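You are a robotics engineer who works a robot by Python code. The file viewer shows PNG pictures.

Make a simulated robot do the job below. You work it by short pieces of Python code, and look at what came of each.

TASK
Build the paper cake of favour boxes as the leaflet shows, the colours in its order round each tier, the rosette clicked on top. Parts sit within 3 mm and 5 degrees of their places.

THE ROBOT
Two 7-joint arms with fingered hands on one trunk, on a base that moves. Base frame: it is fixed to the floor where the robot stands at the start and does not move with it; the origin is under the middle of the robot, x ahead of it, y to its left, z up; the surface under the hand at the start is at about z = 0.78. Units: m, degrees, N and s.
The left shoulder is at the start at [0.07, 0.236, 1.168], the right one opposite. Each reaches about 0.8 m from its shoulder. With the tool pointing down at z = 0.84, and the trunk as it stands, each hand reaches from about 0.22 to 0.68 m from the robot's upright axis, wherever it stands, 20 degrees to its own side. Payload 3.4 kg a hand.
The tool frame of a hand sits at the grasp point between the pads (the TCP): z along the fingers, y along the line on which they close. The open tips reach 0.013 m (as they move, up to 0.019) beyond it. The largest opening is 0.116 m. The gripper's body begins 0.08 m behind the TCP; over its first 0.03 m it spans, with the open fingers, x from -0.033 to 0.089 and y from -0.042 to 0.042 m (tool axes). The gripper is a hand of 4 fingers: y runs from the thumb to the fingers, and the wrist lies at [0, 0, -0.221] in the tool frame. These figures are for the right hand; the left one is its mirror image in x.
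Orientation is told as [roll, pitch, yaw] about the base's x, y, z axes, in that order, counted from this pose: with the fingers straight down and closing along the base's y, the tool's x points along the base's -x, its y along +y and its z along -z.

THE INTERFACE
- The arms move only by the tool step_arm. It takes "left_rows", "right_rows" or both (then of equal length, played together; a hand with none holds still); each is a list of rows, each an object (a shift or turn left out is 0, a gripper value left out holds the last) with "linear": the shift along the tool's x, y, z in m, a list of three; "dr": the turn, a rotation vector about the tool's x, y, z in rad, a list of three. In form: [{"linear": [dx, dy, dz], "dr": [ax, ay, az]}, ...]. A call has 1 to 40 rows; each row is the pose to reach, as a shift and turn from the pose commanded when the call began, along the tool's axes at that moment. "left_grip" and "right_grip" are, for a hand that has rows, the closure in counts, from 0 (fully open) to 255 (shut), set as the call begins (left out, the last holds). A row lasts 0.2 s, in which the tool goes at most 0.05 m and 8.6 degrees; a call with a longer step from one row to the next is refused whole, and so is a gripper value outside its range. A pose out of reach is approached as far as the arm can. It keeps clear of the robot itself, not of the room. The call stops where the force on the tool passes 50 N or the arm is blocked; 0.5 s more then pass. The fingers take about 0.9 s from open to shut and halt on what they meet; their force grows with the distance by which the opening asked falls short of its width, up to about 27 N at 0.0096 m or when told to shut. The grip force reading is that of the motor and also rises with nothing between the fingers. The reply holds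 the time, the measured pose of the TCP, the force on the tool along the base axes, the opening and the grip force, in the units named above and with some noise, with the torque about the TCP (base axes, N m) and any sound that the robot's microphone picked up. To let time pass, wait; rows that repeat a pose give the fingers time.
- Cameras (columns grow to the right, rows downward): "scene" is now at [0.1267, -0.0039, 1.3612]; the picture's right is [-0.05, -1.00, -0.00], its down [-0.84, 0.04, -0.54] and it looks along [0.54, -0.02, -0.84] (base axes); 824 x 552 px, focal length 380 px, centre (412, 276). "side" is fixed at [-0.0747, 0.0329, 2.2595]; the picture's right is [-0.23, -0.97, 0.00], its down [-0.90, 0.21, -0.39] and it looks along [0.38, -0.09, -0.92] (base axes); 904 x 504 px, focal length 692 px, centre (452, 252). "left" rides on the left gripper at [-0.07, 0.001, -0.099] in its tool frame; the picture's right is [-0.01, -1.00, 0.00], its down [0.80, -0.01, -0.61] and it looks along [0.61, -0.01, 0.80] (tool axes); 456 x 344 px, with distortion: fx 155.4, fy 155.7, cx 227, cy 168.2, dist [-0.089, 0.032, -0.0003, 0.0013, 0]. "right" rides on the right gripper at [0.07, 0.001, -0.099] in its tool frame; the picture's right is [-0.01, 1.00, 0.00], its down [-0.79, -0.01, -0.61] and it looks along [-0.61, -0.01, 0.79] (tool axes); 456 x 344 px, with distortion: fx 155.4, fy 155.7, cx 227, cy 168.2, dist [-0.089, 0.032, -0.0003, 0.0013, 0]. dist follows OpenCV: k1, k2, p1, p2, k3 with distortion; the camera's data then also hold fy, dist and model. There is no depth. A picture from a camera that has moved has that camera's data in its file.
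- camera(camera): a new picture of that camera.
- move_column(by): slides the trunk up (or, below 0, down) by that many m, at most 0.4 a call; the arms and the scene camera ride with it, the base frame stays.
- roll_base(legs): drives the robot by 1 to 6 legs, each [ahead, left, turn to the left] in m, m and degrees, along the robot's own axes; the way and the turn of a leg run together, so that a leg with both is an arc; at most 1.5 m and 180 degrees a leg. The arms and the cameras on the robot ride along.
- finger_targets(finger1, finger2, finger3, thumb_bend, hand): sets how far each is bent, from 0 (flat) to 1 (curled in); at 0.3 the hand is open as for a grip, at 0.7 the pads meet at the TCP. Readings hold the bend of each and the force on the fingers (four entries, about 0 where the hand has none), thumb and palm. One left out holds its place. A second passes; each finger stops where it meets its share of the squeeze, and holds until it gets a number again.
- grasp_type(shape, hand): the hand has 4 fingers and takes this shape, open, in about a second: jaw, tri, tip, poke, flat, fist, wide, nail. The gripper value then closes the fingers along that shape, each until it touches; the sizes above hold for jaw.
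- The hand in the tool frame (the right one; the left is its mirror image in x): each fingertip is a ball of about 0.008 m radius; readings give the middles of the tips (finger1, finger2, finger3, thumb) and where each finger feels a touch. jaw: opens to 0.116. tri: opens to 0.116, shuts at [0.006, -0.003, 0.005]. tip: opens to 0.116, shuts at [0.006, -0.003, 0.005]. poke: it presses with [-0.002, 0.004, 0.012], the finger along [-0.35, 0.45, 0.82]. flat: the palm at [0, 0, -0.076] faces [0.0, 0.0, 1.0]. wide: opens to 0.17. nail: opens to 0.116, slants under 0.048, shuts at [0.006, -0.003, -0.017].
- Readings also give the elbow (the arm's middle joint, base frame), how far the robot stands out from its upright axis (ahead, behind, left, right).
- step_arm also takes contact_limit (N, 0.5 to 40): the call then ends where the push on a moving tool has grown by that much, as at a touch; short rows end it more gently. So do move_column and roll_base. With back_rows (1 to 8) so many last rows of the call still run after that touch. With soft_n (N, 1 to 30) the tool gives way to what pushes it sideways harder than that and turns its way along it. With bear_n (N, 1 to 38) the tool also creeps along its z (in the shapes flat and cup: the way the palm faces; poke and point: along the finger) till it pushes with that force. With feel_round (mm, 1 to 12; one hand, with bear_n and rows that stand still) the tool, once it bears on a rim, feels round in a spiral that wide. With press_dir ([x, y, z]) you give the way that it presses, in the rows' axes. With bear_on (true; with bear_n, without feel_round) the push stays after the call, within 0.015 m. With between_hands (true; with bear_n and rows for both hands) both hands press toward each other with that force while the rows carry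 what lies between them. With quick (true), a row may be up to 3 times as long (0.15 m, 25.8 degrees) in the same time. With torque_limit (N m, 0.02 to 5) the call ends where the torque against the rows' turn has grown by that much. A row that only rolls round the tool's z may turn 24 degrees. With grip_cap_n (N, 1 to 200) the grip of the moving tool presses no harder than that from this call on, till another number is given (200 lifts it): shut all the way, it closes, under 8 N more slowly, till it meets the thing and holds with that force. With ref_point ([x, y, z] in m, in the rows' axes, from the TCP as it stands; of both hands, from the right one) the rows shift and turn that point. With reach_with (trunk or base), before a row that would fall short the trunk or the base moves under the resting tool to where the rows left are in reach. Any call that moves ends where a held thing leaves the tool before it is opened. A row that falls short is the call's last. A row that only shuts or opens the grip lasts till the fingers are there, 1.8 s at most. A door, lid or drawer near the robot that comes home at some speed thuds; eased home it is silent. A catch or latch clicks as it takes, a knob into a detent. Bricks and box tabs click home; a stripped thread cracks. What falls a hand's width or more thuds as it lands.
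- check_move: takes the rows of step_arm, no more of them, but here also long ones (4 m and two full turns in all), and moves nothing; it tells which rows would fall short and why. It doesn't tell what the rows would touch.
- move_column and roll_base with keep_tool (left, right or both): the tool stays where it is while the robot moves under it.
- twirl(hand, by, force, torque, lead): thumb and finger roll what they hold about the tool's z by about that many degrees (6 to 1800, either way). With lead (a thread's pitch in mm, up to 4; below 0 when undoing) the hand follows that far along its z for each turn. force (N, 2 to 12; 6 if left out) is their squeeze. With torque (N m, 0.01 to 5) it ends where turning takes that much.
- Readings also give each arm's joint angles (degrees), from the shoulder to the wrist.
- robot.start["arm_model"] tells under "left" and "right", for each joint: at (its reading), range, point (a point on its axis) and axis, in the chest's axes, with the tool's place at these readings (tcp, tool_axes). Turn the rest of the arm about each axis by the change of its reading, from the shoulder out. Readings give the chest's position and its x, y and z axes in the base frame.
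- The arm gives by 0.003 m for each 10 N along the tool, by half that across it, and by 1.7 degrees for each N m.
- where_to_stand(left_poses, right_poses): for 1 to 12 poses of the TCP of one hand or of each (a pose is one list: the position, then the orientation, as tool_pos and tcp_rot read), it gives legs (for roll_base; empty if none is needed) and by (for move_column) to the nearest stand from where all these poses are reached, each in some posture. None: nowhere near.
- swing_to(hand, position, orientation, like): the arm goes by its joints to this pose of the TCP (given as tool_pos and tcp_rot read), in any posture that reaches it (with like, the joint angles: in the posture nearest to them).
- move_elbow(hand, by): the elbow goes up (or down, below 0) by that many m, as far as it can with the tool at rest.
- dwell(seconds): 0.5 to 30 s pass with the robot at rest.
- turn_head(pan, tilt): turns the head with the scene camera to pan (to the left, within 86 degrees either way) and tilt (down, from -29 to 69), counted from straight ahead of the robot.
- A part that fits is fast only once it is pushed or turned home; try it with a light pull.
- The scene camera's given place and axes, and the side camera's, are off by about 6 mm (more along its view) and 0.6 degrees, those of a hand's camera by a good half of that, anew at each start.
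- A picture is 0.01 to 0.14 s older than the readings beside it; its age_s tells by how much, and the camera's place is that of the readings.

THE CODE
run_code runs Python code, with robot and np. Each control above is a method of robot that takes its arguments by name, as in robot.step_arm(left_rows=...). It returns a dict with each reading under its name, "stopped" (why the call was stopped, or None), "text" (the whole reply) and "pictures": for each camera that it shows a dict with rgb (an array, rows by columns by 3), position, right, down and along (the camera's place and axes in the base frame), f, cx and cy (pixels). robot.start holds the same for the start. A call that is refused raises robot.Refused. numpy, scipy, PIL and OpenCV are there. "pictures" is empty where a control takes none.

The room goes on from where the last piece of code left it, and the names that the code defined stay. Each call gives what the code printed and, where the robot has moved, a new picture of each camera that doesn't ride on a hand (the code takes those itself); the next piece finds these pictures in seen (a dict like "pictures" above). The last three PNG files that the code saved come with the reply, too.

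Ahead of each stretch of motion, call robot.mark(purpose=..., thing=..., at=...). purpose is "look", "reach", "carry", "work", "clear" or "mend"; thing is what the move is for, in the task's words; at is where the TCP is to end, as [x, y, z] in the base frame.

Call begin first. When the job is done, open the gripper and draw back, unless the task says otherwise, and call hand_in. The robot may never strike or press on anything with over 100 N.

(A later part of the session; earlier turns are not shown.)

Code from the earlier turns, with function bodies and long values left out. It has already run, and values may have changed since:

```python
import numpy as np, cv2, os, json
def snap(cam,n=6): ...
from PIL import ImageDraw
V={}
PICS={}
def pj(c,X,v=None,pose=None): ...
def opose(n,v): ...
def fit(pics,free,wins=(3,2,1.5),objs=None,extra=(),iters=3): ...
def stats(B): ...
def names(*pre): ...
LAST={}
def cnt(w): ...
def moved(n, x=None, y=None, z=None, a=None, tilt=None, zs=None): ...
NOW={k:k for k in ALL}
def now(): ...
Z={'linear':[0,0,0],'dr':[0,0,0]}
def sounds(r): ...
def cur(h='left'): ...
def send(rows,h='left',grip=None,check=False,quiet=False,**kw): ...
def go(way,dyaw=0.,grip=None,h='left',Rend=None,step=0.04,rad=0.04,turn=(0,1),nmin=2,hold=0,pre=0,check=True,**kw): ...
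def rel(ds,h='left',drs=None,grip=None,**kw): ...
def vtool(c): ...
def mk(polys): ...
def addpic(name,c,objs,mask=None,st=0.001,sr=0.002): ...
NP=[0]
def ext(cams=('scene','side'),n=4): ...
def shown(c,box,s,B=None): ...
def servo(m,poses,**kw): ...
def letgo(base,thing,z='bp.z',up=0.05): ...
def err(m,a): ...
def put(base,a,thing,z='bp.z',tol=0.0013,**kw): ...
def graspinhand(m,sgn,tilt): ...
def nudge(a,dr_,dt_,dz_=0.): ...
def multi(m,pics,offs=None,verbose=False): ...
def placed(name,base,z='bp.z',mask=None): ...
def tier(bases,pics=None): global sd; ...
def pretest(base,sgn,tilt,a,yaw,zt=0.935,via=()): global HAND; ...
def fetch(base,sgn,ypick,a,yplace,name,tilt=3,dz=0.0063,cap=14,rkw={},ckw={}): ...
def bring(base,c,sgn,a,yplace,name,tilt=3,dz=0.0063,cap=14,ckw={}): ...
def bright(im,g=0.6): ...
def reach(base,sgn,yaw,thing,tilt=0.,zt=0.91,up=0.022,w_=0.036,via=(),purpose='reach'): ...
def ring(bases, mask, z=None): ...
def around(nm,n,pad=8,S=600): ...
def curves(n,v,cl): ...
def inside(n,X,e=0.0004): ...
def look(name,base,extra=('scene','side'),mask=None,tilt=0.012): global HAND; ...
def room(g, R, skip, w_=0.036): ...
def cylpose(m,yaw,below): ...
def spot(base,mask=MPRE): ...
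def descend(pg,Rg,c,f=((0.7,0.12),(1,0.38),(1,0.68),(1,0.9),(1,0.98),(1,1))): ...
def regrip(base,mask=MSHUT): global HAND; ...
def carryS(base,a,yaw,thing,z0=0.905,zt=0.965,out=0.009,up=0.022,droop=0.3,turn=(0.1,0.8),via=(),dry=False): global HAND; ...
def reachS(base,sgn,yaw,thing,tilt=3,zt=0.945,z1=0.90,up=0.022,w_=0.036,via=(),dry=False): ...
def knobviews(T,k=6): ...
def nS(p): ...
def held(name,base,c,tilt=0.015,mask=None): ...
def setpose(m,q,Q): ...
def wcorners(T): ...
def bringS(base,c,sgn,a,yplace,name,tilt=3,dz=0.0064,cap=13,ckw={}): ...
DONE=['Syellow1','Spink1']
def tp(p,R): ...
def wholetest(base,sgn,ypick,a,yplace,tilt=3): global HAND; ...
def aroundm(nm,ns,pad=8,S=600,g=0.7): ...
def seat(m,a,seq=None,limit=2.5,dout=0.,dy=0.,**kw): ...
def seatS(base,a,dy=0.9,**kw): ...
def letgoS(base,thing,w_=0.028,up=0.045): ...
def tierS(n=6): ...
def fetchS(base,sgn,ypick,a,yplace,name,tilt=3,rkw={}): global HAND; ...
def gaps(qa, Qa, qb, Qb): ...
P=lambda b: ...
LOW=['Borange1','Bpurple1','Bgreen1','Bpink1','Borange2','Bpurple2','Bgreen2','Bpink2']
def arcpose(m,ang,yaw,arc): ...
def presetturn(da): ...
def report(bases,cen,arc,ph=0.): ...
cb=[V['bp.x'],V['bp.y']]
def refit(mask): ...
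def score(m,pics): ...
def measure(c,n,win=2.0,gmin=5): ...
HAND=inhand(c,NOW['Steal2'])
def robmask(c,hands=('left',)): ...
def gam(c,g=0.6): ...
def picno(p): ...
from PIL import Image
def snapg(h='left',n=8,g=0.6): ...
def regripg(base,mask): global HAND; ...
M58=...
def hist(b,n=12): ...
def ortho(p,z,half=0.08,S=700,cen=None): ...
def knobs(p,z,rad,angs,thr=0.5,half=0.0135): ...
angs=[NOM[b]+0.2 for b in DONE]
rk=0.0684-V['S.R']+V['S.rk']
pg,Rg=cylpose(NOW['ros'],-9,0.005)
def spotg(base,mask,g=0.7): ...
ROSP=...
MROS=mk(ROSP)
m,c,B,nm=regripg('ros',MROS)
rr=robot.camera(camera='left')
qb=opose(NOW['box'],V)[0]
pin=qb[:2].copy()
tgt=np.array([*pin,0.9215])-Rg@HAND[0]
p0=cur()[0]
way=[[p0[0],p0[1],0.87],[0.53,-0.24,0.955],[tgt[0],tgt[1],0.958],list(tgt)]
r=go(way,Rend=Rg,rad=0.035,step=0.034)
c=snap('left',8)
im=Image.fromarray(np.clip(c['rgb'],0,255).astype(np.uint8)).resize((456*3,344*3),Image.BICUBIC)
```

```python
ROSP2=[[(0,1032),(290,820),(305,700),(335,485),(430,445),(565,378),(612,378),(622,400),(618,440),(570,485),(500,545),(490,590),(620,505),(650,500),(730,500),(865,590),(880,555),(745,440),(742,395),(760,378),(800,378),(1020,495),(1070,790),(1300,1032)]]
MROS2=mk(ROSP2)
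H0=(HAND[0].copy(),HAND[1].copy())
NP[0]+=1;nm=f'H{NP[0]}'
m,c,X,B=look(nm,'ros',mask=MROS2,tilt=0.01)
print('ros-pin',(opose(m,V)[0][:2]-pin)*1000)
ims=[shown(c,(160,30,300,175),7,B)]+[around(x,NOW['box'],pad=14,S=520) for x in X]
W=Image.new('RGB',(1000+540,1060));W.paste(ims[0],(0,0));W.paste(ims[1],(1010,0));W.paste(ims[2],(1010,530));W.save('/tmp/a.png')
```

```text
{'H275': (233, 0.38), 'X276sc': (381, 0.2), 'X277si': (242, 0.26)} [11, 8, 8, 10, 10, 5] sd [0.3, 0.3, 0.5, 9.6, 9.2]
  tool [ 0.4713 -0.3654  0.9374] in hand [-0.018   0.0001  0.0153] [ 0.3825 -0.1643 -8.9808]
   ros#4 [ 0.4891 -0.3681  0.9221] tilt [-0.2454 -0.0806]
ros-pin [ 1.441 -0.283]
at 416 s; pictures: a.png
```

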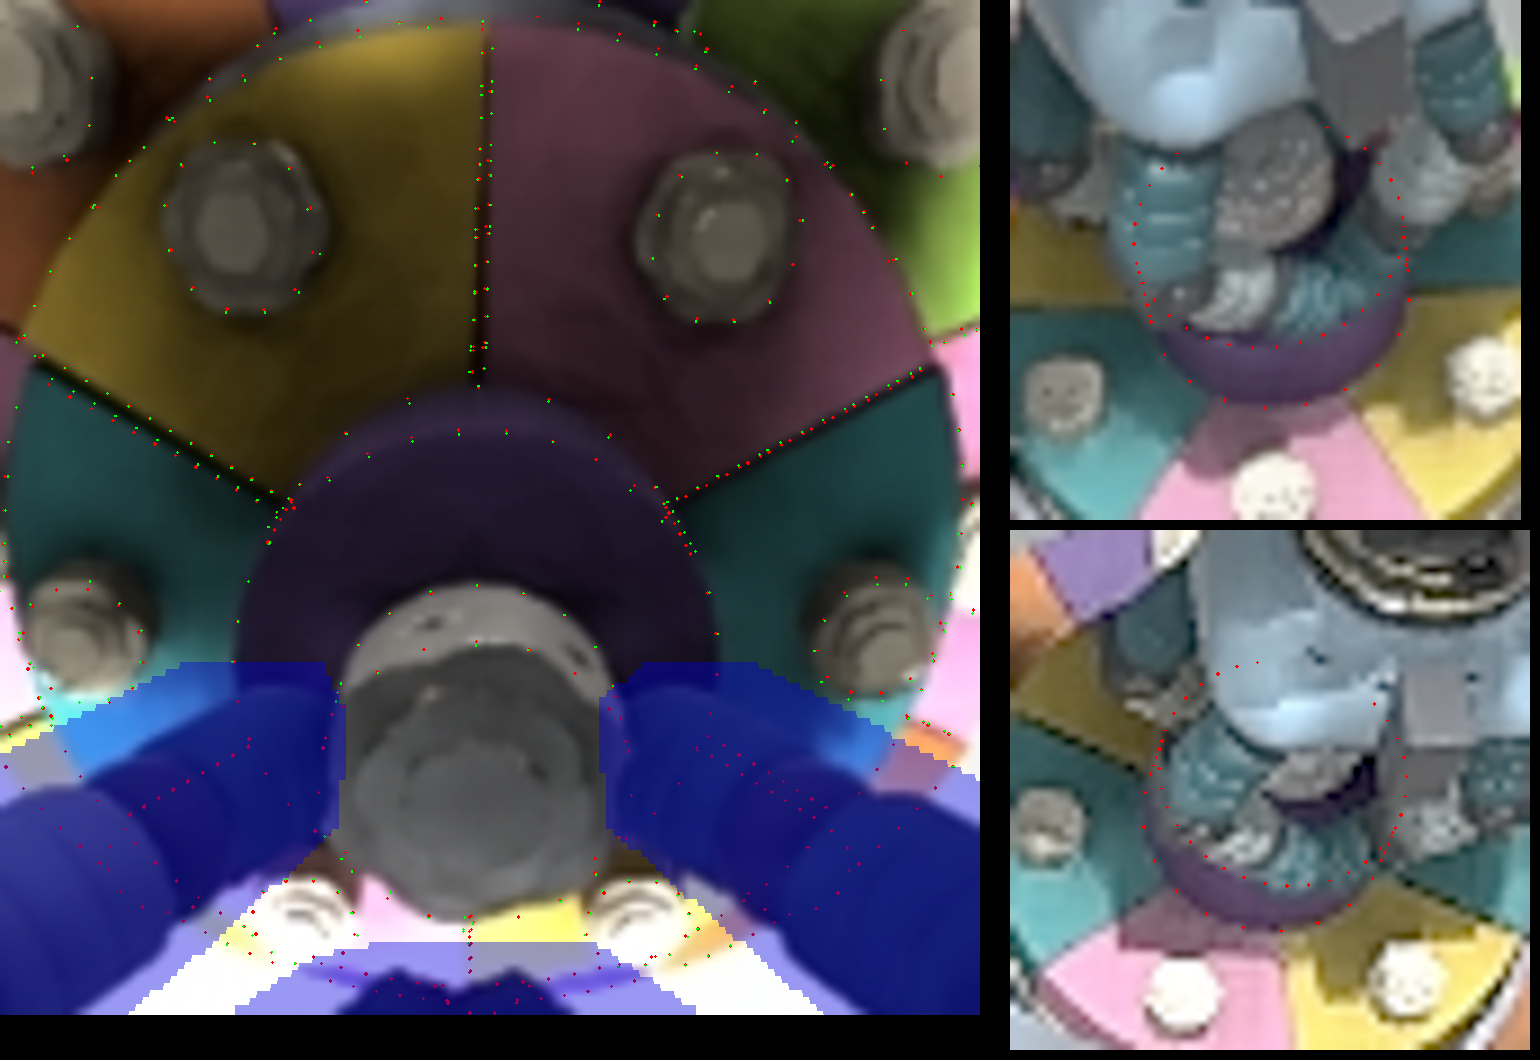

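```python
Qd=opose(m,V)[1].copy()
r=servo(m,[(np.array([*pin,z]),Qd) for z in(0.9205,0.9185,0.9175,0.9173)])
def lookros():
    global HAND
    NP[0]+=1;nm=f'H{NP[0]}'
    m,c,X,B=look(nm,'ros',mask=MROS2,tilt=0.01)
    old=NOW['box'];mb=moved(old,*opose(old,V)[0],0.0,tilt=0.004,zs=0.0003)
    for p in [nm]+X: PICS[p]['objs']=now()
    sd,B=fit([nm]+X,names(mb),wins=(1.5,1.2),objs=[mb],iters=2)
    print('box moved',(opose(mb,V)[0]-opose(old,V)[0])*1000,'ros-box',(opose(m,V)[0]-opose(mb,V)[0]-[0,0,V['box.h']])*1000,'ros-pin',(opose(m,V)[0][:2]-pin)*1000)
    return m,c,X,B
m,c,X,B=lookros()
```

```text
t 416.6 pos [0.4682, -0.3638, 0.9322] cmd [ 0.4685 -0.3651  0.9329] rot [0.1, 0.0, -8.9] F [0.6, -0.3, -0.3] w 0.0176 ff [11.9, 0.0, 0.0, 0.0, 11.9, 0.0] q [63.2, 17.6, -81.1, 80.2, -115.3, 86.0, 0.9] 
{'H278': (223, 0.37), 'X279sc': (377, 0.19), 'X280si': (229, 0.27)} [12, 9, 10, 12, 11, 5] sd [0.3, 0.3, 0.5, 9.6, 9.2]
  tool [ 0.4695 -0.365   0.9328] in hand [-0.0181  0.0002  0.0148] [ 0.5374 -0.3452 -8.9965]
   ros#5 [ 0.4874 -0.3676  0.9179] tilt [-0.2745 -0.2745]
box moved [ 0.0446 -0.016   0.1472] ros-box [-0.252   0.2261 10.5354] ros-pin [-0.2074  0.2101]
at 417 s; pictures: scene, side
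```

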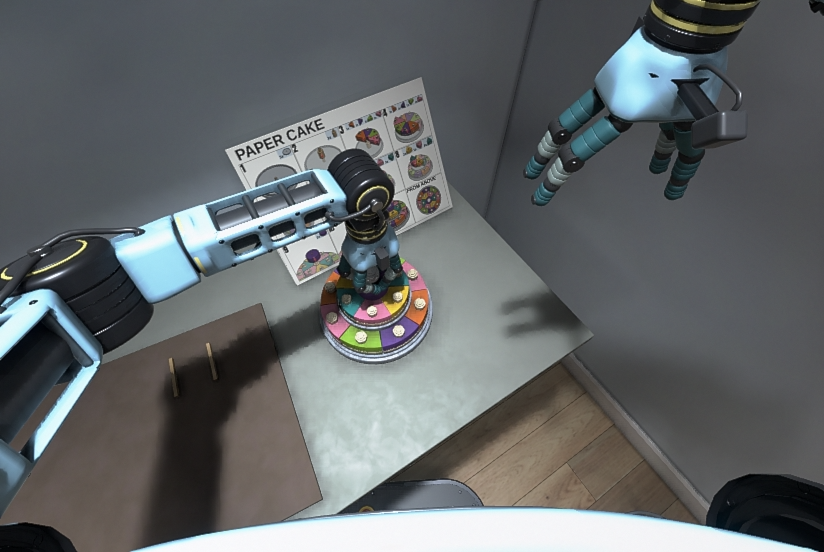

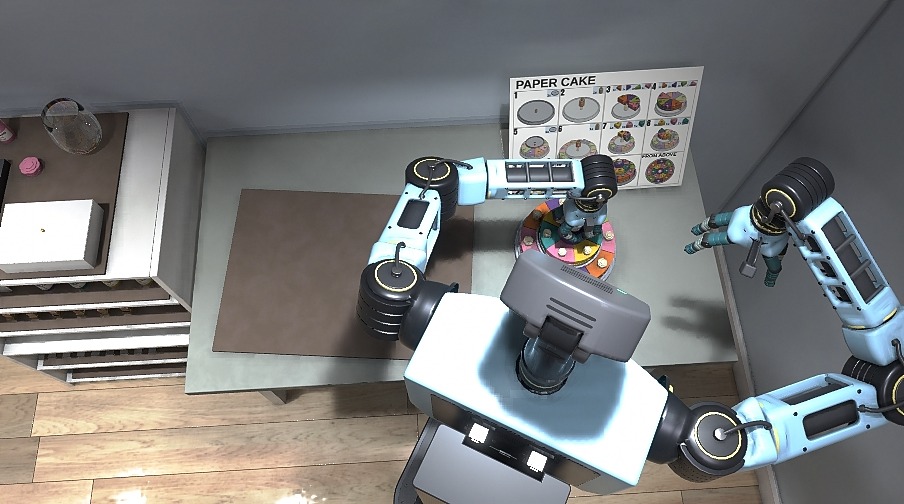

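```python
r=rel([[0.0003,-0.0003,-z] for z in(0.001,0.0025,0.0045,0.0065,0.008,0.0093,0.0103)],contact_limit=2.5)
print(sounds(r),r['stopped'])
m,c,X,B=lookros()
shown(c,(160,30,300,175),7,B).save('/tmp/a.png')
```

```text
t 418.2 pos [0.468, -0.3657, 0.9226] cmd [ 0.4688 -0.3654  0.9226] rot [0.1, 0.0, -8.9] F [0.5, 0.3, 2.1] w 0.0176 ff [12.4, 0.0, 0.0, 0.0, 12.4, 0.0] q [62.5, 17.1, -81.7, 79.0, -115.8, 84.8, 0.4] 
   !! {'heard': 'snap'}
['heard: snap'] None
{'H281': (221, 0.35), 'X282sc': (374, 0.21), 'X283si': (212, 0.29)} [12, 9, 7, 12, 12, 4] sd [0.3, 0.2, 0.4, 9.7, 9.2]
  tool [ 0.4694 -0.3655  0.9237] in hand [-0.0182 -0.0001  0.0146] [ 0.6661 -0.453  -9.0376]
   ros#6 [ 0.4874 -0.3685  0.9091] tilt [-0.5212 -0.4447]
box moved [ 0.0561 -0.0468  0.1042] ros-box [-0.3329 -0.5603  1.6659] ros-pin [-0.2322 -0.623 ]
at 418 s; pictures: scene, side, a.png
```

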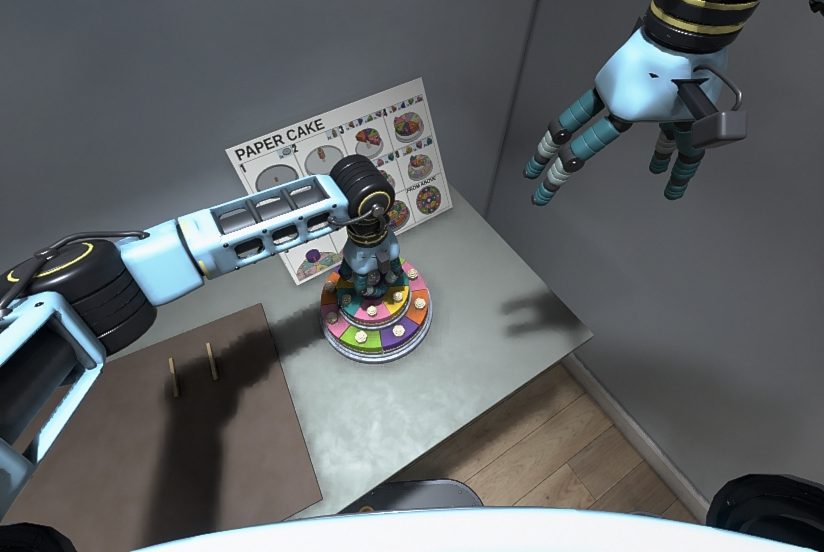

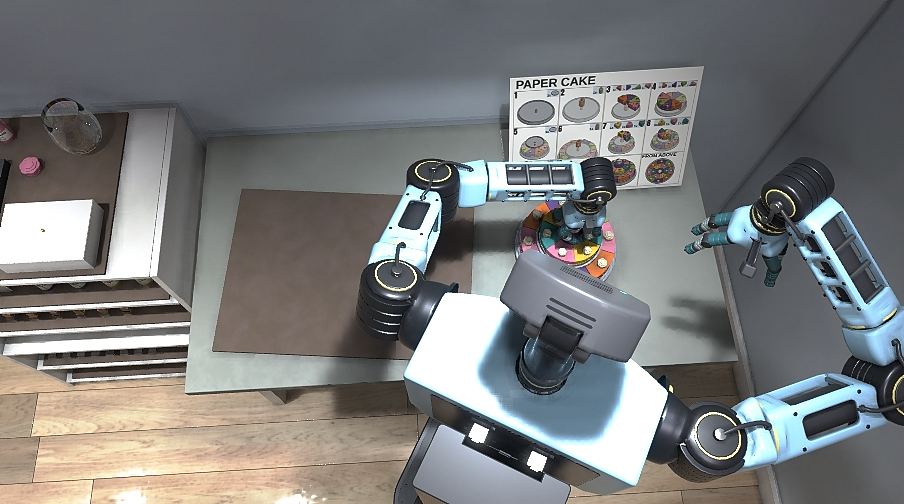

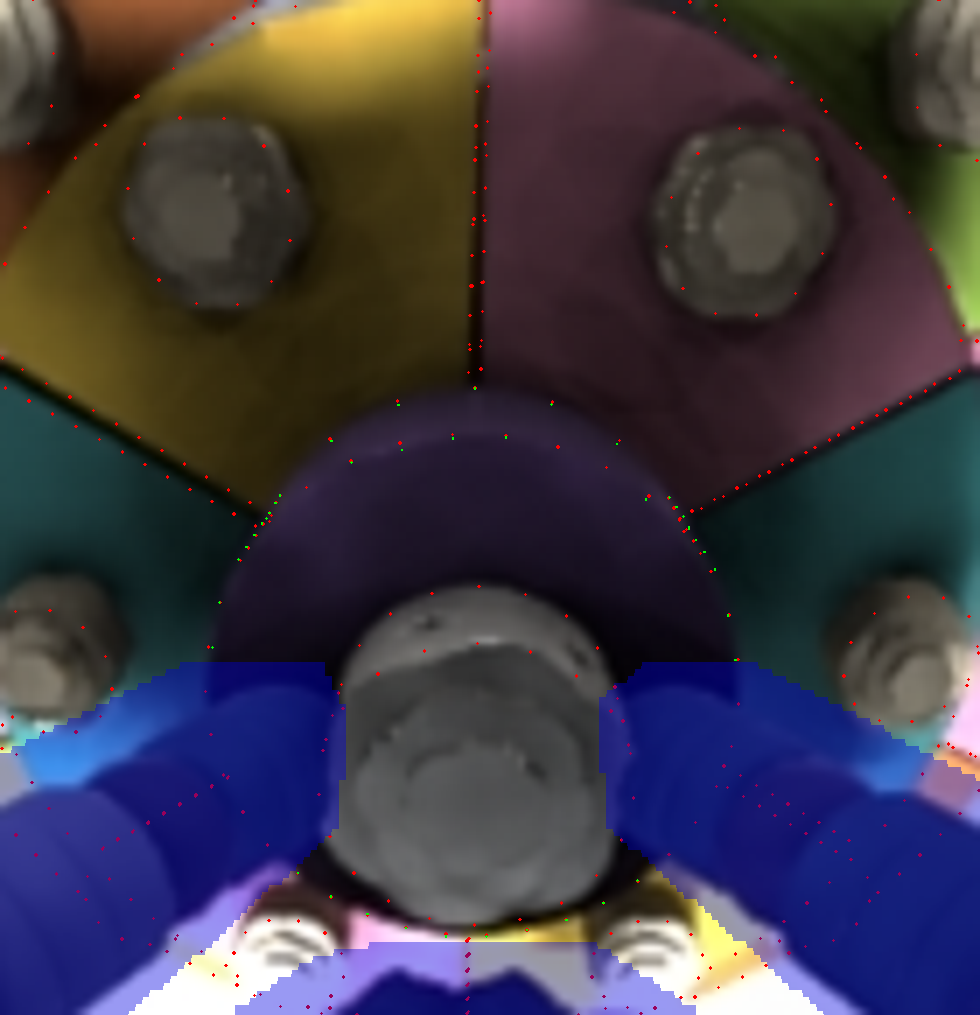

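```python
robot.mark(purpose='work',thing='rosette',at=[float(x) for x in cur()[0]+[0,0,-0.001]])
r=rel([[0,0.0002,-z] for z in(0.0007,0.0014,0.0018,0.0018,0.0018)],contact_limit=5)
print(sounds(r),r['stopped'],LAST['left_fingertips'],r.get('left_touch'))
cP=snap('left',12);XP=ext(n=10)
m,c,X,B=lookros();bP=NOW['box'];picsP=[f'H{int(X[0][1:4])-1}']+X;print(picsP)
```

```text
t 419.6 pos [0.4686, -0.3658, 0.9229] cmd [ 0.4688 -0.3652  0.9208] rot [0.0, -0.2, -8.8] F [-0.2, 0.1, 6.0] w 0.0177 ff [13.6, 0.0, 0.1, 0.0, 13.3, 0.0] q [62.4, 17.1, -81.8, 78.8, -116.0, 84.5, 0.4] 
[] None [[-0.0189, 0.0196, 0.004], [0.0191, 0.0066, 0.004], [0.0193, -0.0024, 0.0042], [-0.0191, -0.0199, 0.0032]] [[-0.0191, 0.0152, 0.0042], None, None, [-0.0196, -0.015, 0.0033]]
{'H286': (213, 0.41), 'X287sc': (371, 0.19), 'X288si': (216, 0.28)} [12, 9, 6, 12, 12, 4] sd [0.3, 0.2, 0.4, 9.7, 9.1]
  tool [ 0.4696 -0.3652  0.9223] in hand [-0.0181 -0.0001  0.0141] [ 0.8168 -0.3729 -9.0314]
   ros#7 [ 0.4875 -0.3681  0.9082] tilt [-0.7589 -0.5648]
box moved [ 0.1811 -0.1392  0.151 ] ros-box [-0.4157 -0.0388  0.5565] ros-pin [-0.1339 -0.2407]
['H286', 'X287sc', 'X288si']
at 420 s; pictures: scene, side
```

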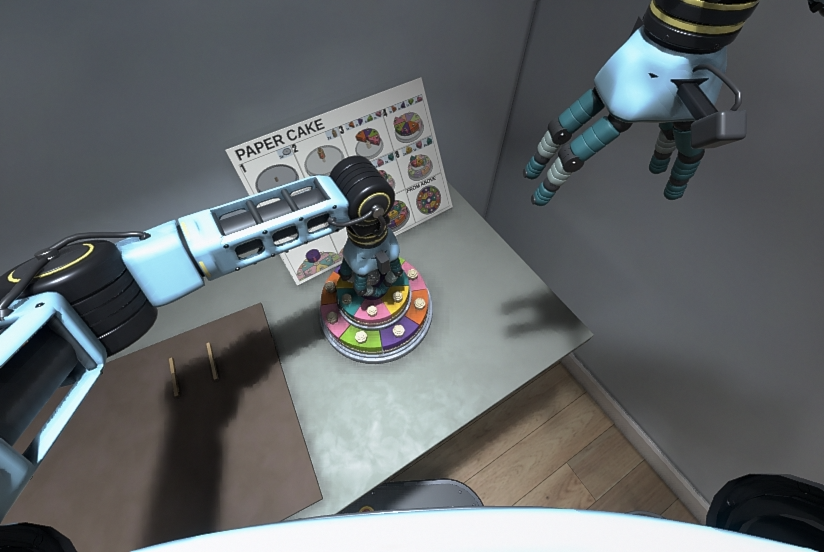

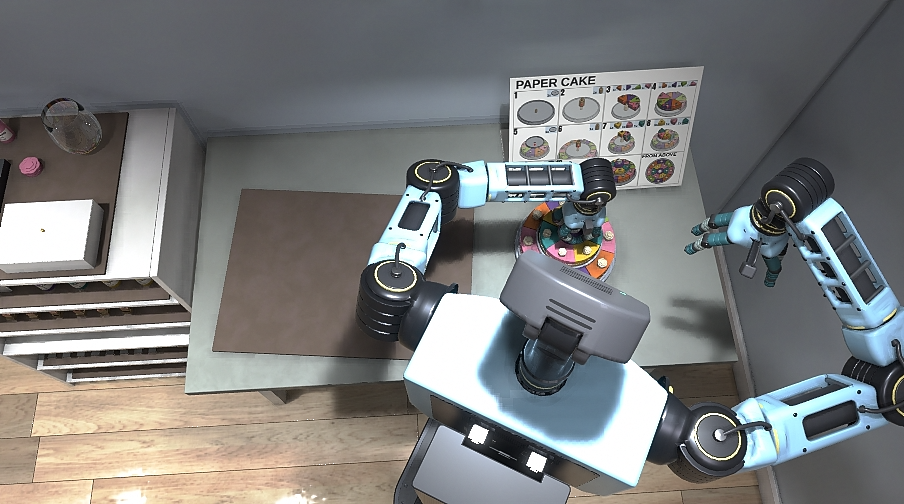

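```python
robot.mark(purpose='work',thing='rosette',at=[float(x) for x in cur()[0]+[0,0,0.0055]])
r=rel([[0,0,z] for z in(0.0015,0.003,0.0045,0.0055,0.0055)],contact_limit=9)
print(sounds(r),r['stopped'])
NP[0]+=1;nm=f'H{NP[0]}';c=snap('left',12);addpic(nm,c,now(),mask=MROS2);X=ext(n=10)
oth=[o for o in now() if o not in(NOW['ros'],NOW['box'])]
fit([nm]+X,names(nm,*X),wins=(3,2,1.5),objs=oth,iters=2)
old=NOW['box'];q=opose(old,V)[0]
for dz in(0,0.003):
    mb=moved(old,q[0],q[1],q[2]+dz,0.0,tilt=0.004,zs=0.003)
    for p in [nm]+X: PICS[p]['objs']=now()
    sd,B=fit([nm]+X,names(mb),wins=(2.5,1.5,1.2),objs=[mb],iters=2);print(dz,stats(B),'box moved',(opose(mb,V)[0]-q)*1000,'tool',vtool(c)[0])
b=(170,60,290,180)
A=[Image.fromarray(x['rgb']).crop(b).resize((720,720),Image.BICUBIC) for x in(cP,c)]
W=Image.new('RGB',(1450,720));W.paste(bright(A[0],0.55),(0,0));W.paste(bright(A[1],0.55),(730,0));d=ImageDraw.Draw(W)
for y in range(0,720,60): d.line([(0,y),(1450,y)],fill=(255,0,0),width=1)
W.save('/tmp/a.png')
```

```text
t 420.8 pos [0.4698, -0.3641, 0.9251] cmd [ 0.4688 -0.3652  0.9263] rot [0.1, 0.0, -8.9] F [0.1, -0.2, -0.4] w 0.0176 ff [12.5, 0.1, 0.0, 0.0, 12.4, 0.0] q [62.7, 17.3, -81.6, 79.3, -115.7, 85.0, 0.5] 
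[] None
0 {'H289': (23, 0.34)} box moved [0.6199 0.3629 2.3122] tool [ 0.47   -0.365   0.9254]
0.003 {'H289': (22, 0.38)} box moved [0.6111 0.3493 2.3171] tool [ 0.47   -0.365   0.9254]
at 421 s; pictures: scene, side, a.png
```

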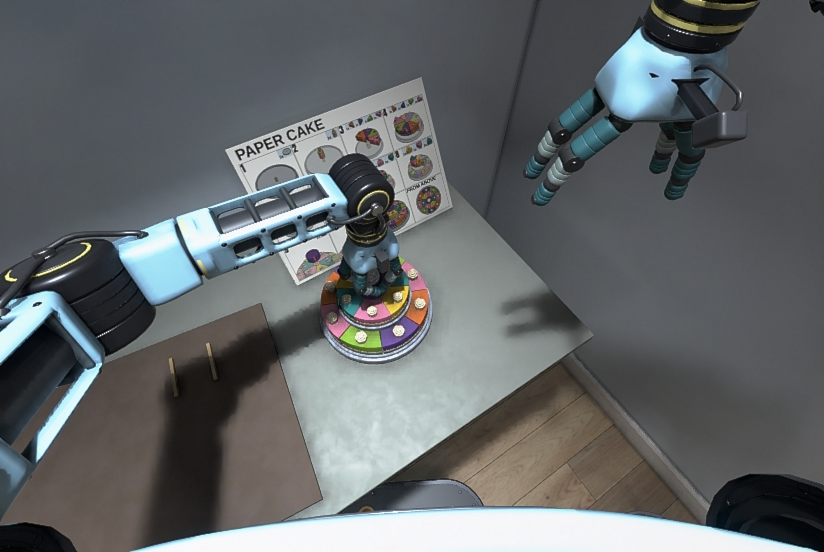

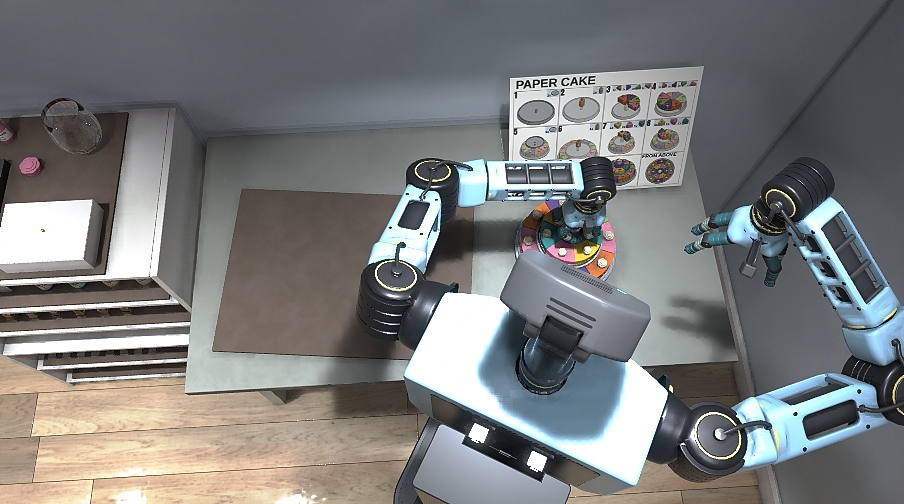

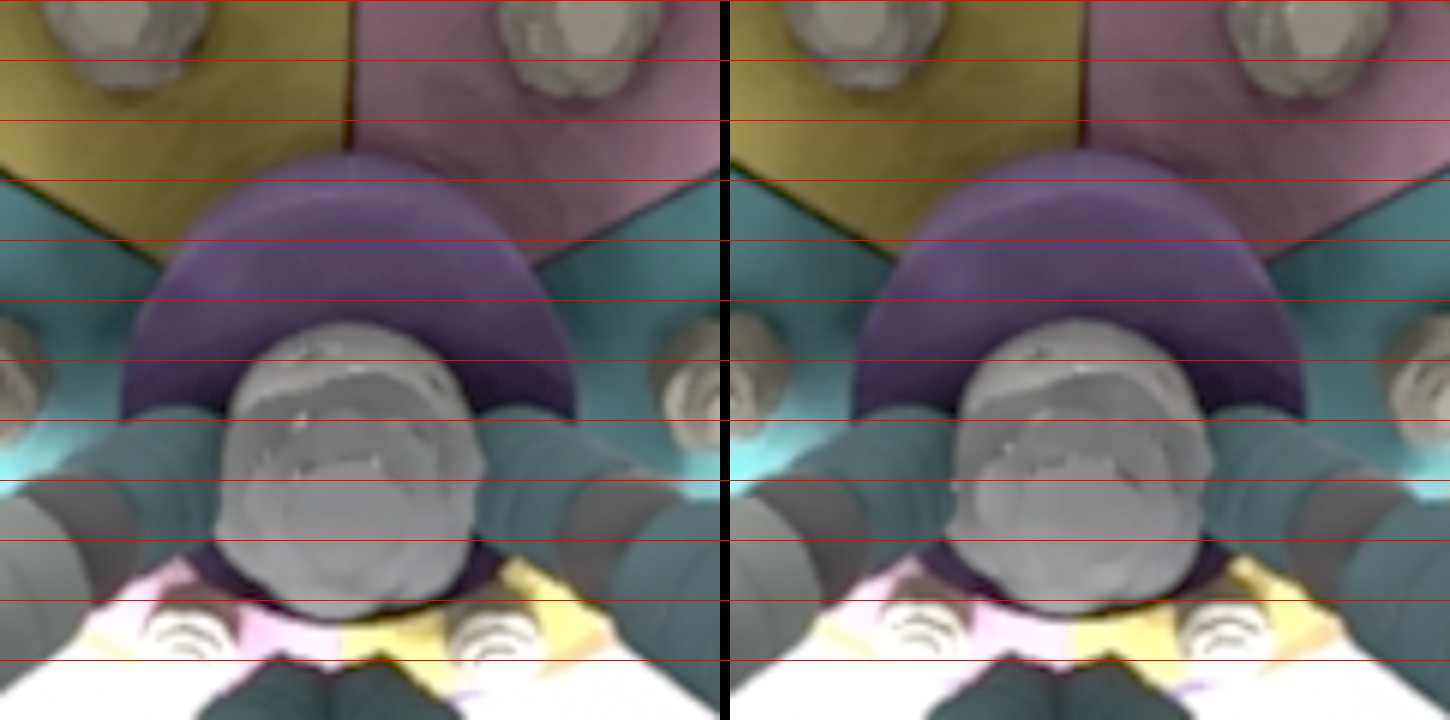

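```python
robot.mark(purpose='work',thing='rosette and round box',at=[float(x) for x in cur()[0]+[0,0,-0.004]])
r=rel([[0.0002,-0.0002,-z] for z in(0.0012,0.0026,0.0036,0.0042,0.0042)],contact_limit=3)
print(sounds(r),r['stopped'])
NP[0]+=1;nm=f'H{NP[0]}';c=snap('left',12);addpic(nm,c,now(),mask=MROS2);X=ext(n=6)
oth=[o for o in now() if o not in(NOW['ros'],NOW['box'])]
fit([nm]+X,names(nm,*X),wins=(3,2,1.5),objs=oth,iters=2)
mb=moved(old,q[0],q[1],q[2],0.0,tilt=0.004,zs=0.003)
for p in [nm]+X: PICS[p]['objs']=now()
sd,B=fit([nm]+X,names(mb),wins=(2.5,1.5,1.2),objs=[mb],iters=2);print(stats(B),'box',opose(mb,V)[0],(opose(mb,V)[0][:2]-cb)*1000,'tool',vtool(c)[0])
```

```text
t 422.1 pos [0.4682, -0.366, 0.9216] cmd [ 0.469  -0.3654  0.9221] rot [0.1, 0.0, -8.9] F [1.5, 1.0, 0.6] w 0.0177 ff [12.8, 0.1, 0.0, 0.0, 12.8, 0.0] q [62.5, 17.2, -81.7, 78.9, -115.8, 84.7, 0.3] 
[] None
{'H292': (23, 0.23)} box [ 0.4888 -0.3681  0.8803] [0.6876 0.3657] tool [ 0.4703 -0.3652  0.9228]
at 422 s; pictures: scene, side
```

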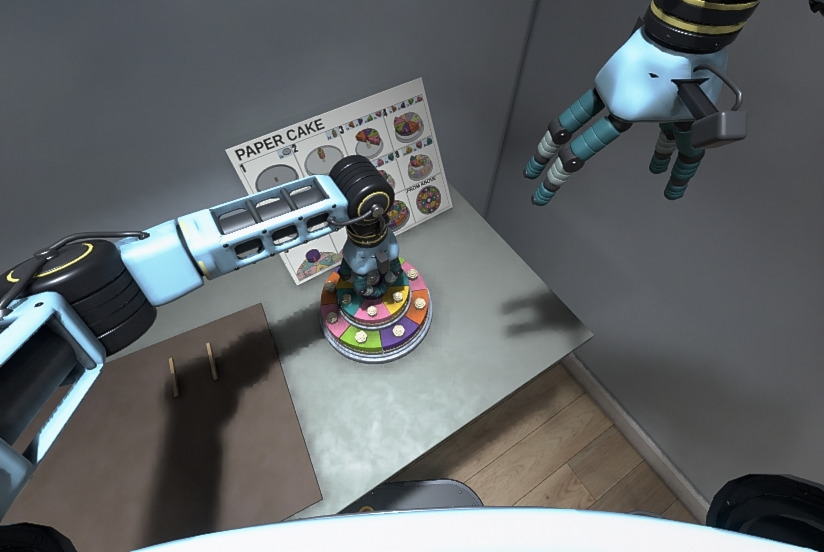

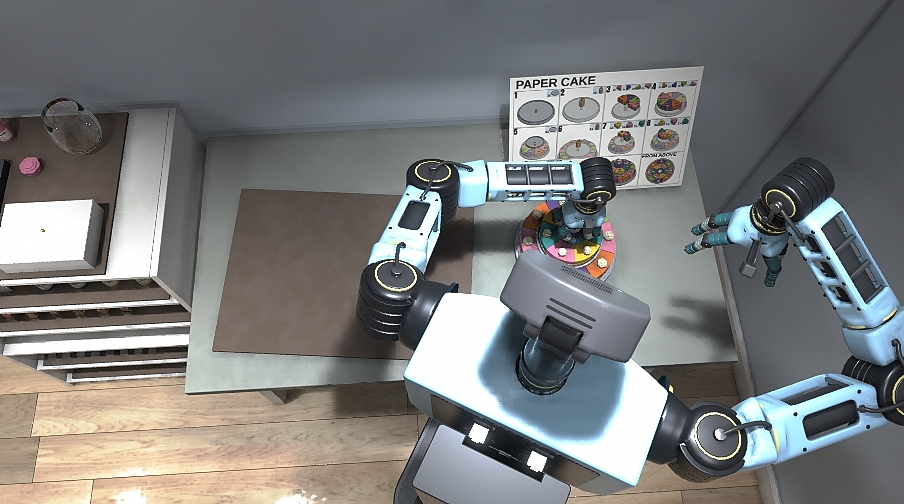

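```python
robot.mark(purpose='clear',thing='rosette',at=[float(x) for x in cur()[0]+[0,0,0.05]])
r=rel([[0,0,z] for z in(0.0,0.0003,0.001,0.005,0.015,0.03,0.044,0.05)],grip=cnt(0.058))
print(sounds(r))
c=snap('left',8);im=Image.fromarray(np.clip(c['rgb'],0,255).astype(np.uint8)).resize((456*3,344*3),Image.BICUBIC); bright(im,0.8).save('/tmp/a.png')
```

```text
t 425.1 pos [0.4697, -0.3648, 0.972] cmd [ 0.469  -0.3654  0.9721] rot [0.0, 0.0, -8.9] F [-0.4, 0.3, -0.2] w 0.0577 ff [0.0, 0.1, 0.1, 0.1, 0.1, 0.1] q [66.4, 18.8, -79.2, 83.9, -112.6, 90.2, 2.3] 
[]
at 425 s; pictures: scene, side, a.png
```

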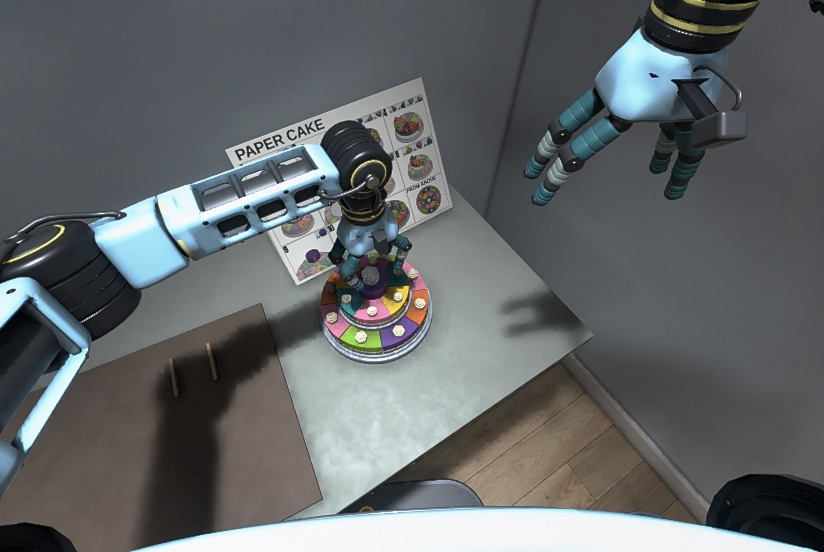

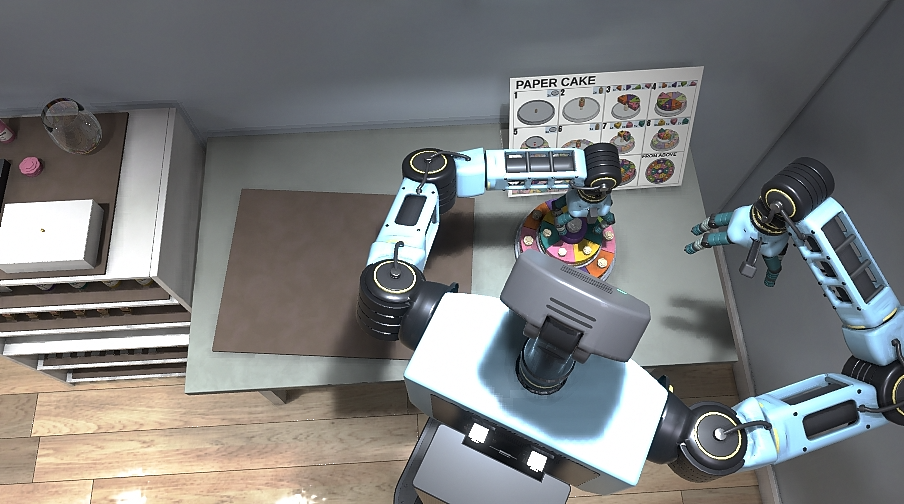

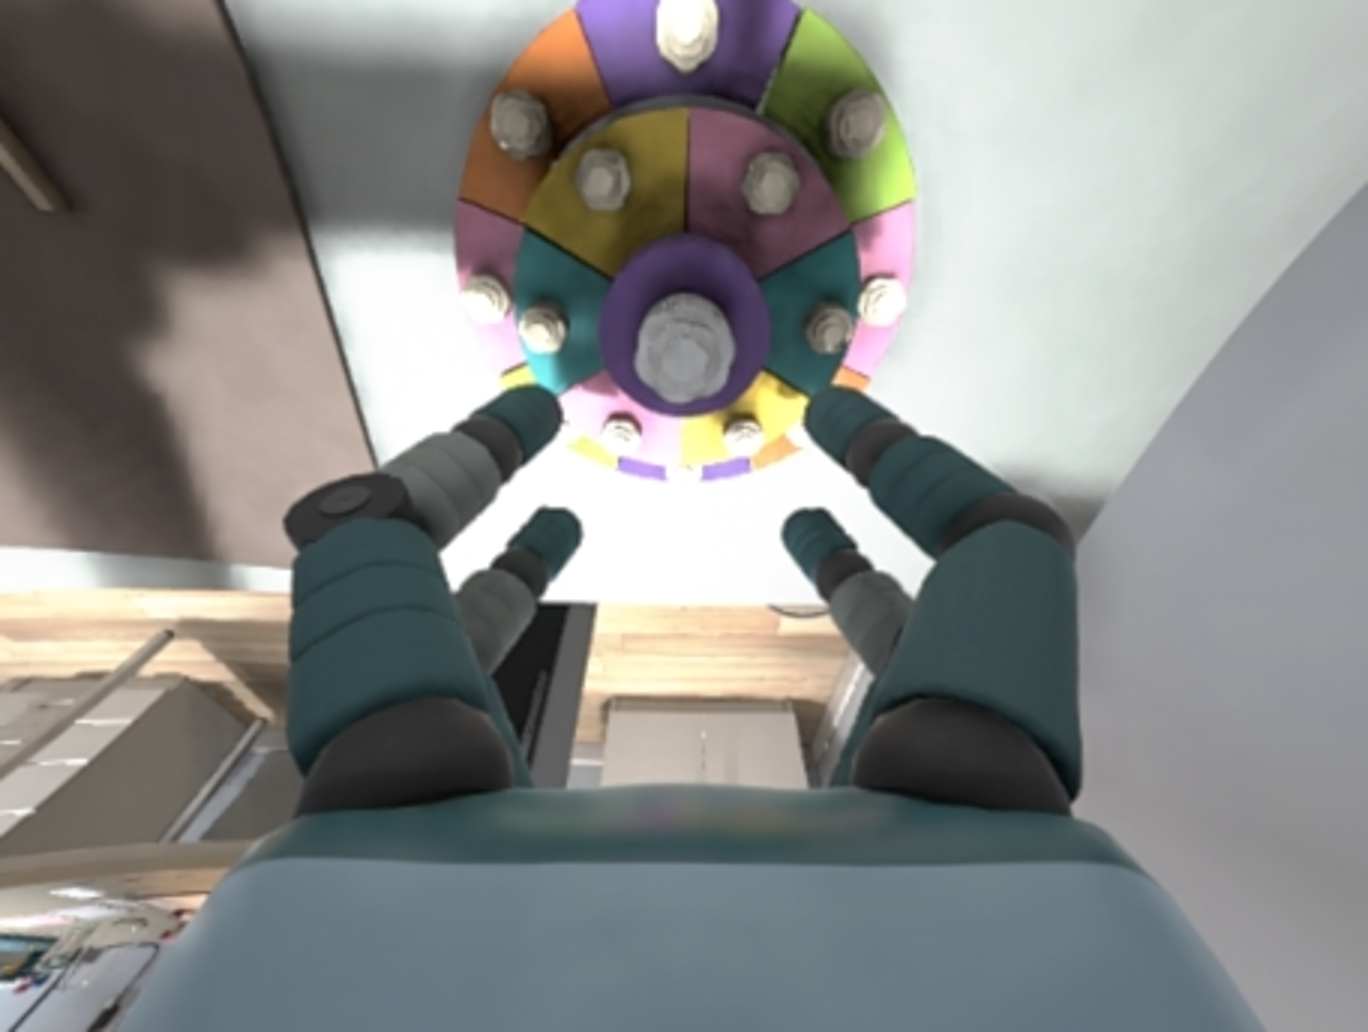

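```python
NP[0]+=1;nmF=f'H{NP[0]}';cF=snap('left',14)
ms=[moved(NOW[b]) for b in DONE];ml=[moved(NOW[b]) for b in LOW];sp_=moved(NOW['sp'])
mb=moved(NOW['box'],*opose(NOW['box'],V)[0],0.0,tilt=0.01,zs=0.0007);qb=opose(mb,V)[0]
mr=moved(NOW['ros'],qb[0],qb[1],qb[2]+V['box.h'],0.0,tilt=0.01,zs=0.001)
addpic(nmF,cF,now(),mask=M58);X=ext(n=10);pics=[nmF]+X
fit(pics,names(*pics),wins=(3,2,1.5),objs=[o for o in now() if o not in ms+[sp_,mb,mr]],iters=2)
sd,B=fit(pics,names(*ms,sp_,mb,mr,*pics),wins=(1.5,1.2),iters=2);print(stats(B))
for n in(sp_,mb,mr): print(n,(opose(n,V)[0][:2]-cb)*1000,opose(n,V)[0][2])
report(DONE,cb,0.0684,0.2)
shown(cF,(140,0,320,170),7,B).save('/tmp/a.png')
K=knobs(nmF,0.8889,rk,angs);print(K.round(1).tolist())
```

```text
{'H295': (365, 0.24), 'X296sc': (412, 0.19), 'X297si': (249, 0.27)}
sp#22 [-0.6371  0.8045] 0.830926722984868
box#15 [0.4195 0.4842] 0.8804088904870623
ros#8 [0.1618 0.3069] 0.9082283187873499
Syellow1  centroid [-0.4  1.1] |1.2| knob 0.8 apex 2.8 worst corner 2.4 yaw -2.2
Spink1    centroid [-0.9 -1. ] |1.4| knob 1.3 apex 1.6 worst corner 1.5 yaw 0.3
Steal1    centroid [-0.  -0.4] |0.4| knob 0.5 apex 0.1 worst corner 0.6 yaw -0.6
Syellow2  centroid [ 0.6 -2. ] |2.1| knob 2.1 apex 1.9 worst corner 2.2 yaw -0.3
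Spink2    centroid [ 2.1 -0. ] |2.1| knob 2.1 apex 2.1 worst corner 2.1 yaw -0.1
Steal2    centroid [0.1 2.4] |2.4| knob 2.3 apex 2.8 worst corner 2.7 yaw -0.6
[[-1.7, 0.7, 7.2, 36.0], [-2.7, 0.0, 7.4, 36.0], [-1.7, -2.5, 8.1, 36.0], [-1.9, 1.5, 8.8, 34.0], [-1.6, 1.2, 9.0, 24.0], [0.6, 0.5, 5.7, 36.0]]
at 425 s; pictures: a.png
```

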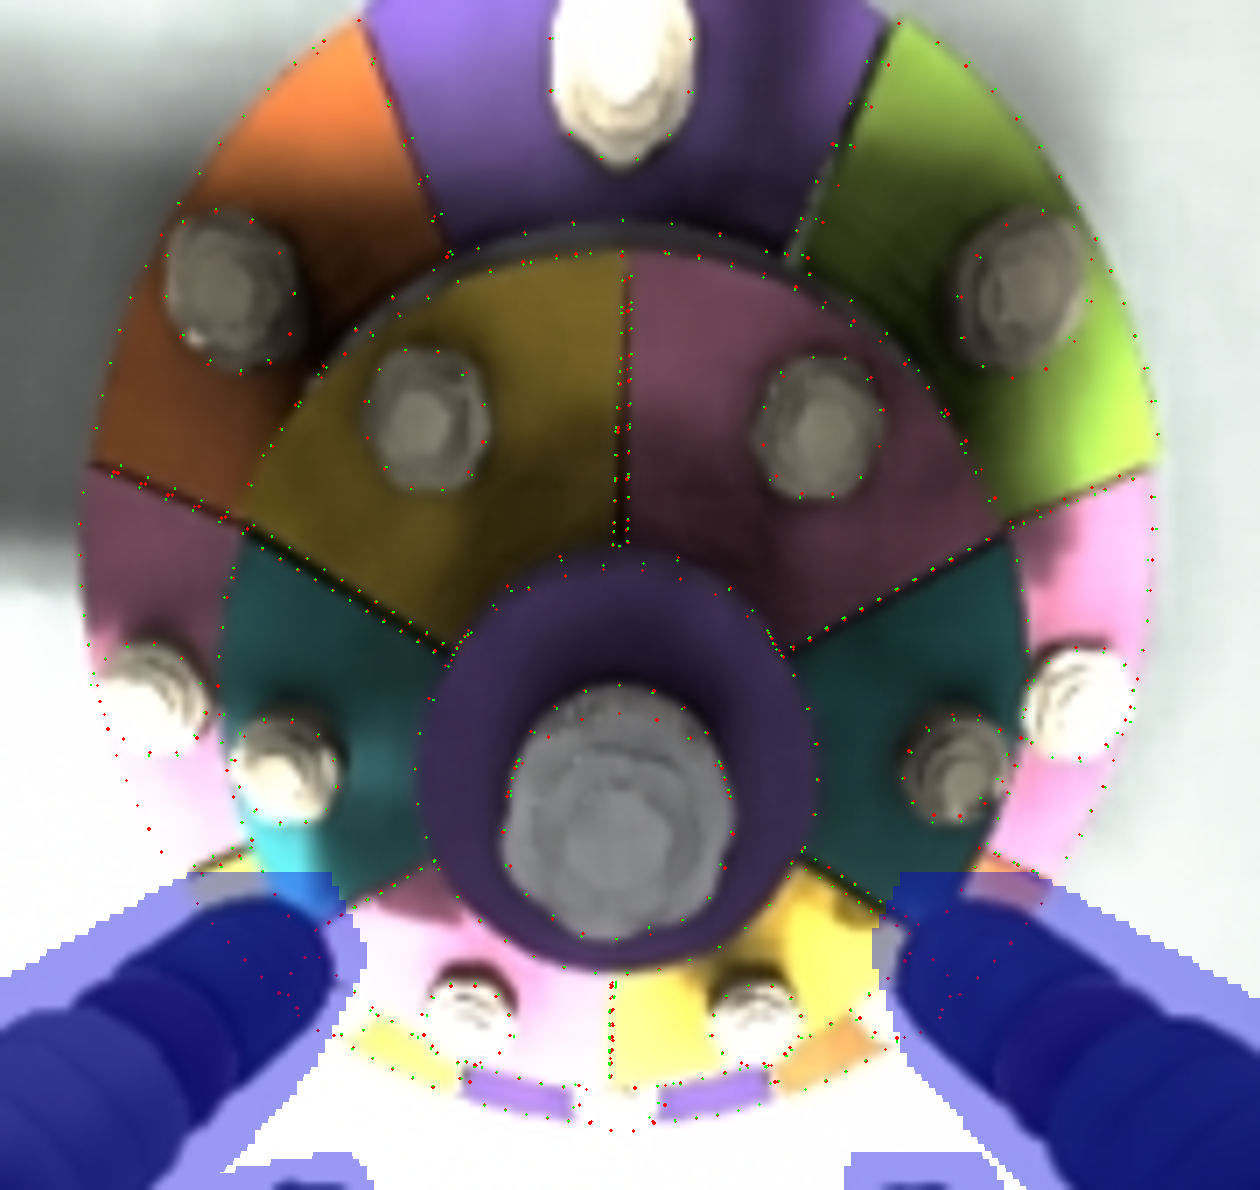

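```python
W=Image.new('RGB',(1410,1410))
for i,p in enumerate(['H248','H267','H275',nmF]): W.paste(bright(ortho(p,0.8788),0.6),(i%2*710,i//2*710))
W.save('/tmp/a.png')
def samp(c,P_):
    u=pj(c,P_.reshape(-1,3)).astype(np.float32)-0.5
    I=cv2.remap(c['img'].astype(np.float32),u[:,0].reshape(P_.shape[:-1]),u[:,1].reshape(P_.shape[:-1]),cv2.INTER_CUBIC)
    return I
import matplotlib
print('ok')
```

```text
Traceback (most recent call last):
  File "code177", line 8, in <module>
    import matplotlib
ModuleNotFoundError: No module named 'matplotlib'
at 425 s; pictures: a.png
```

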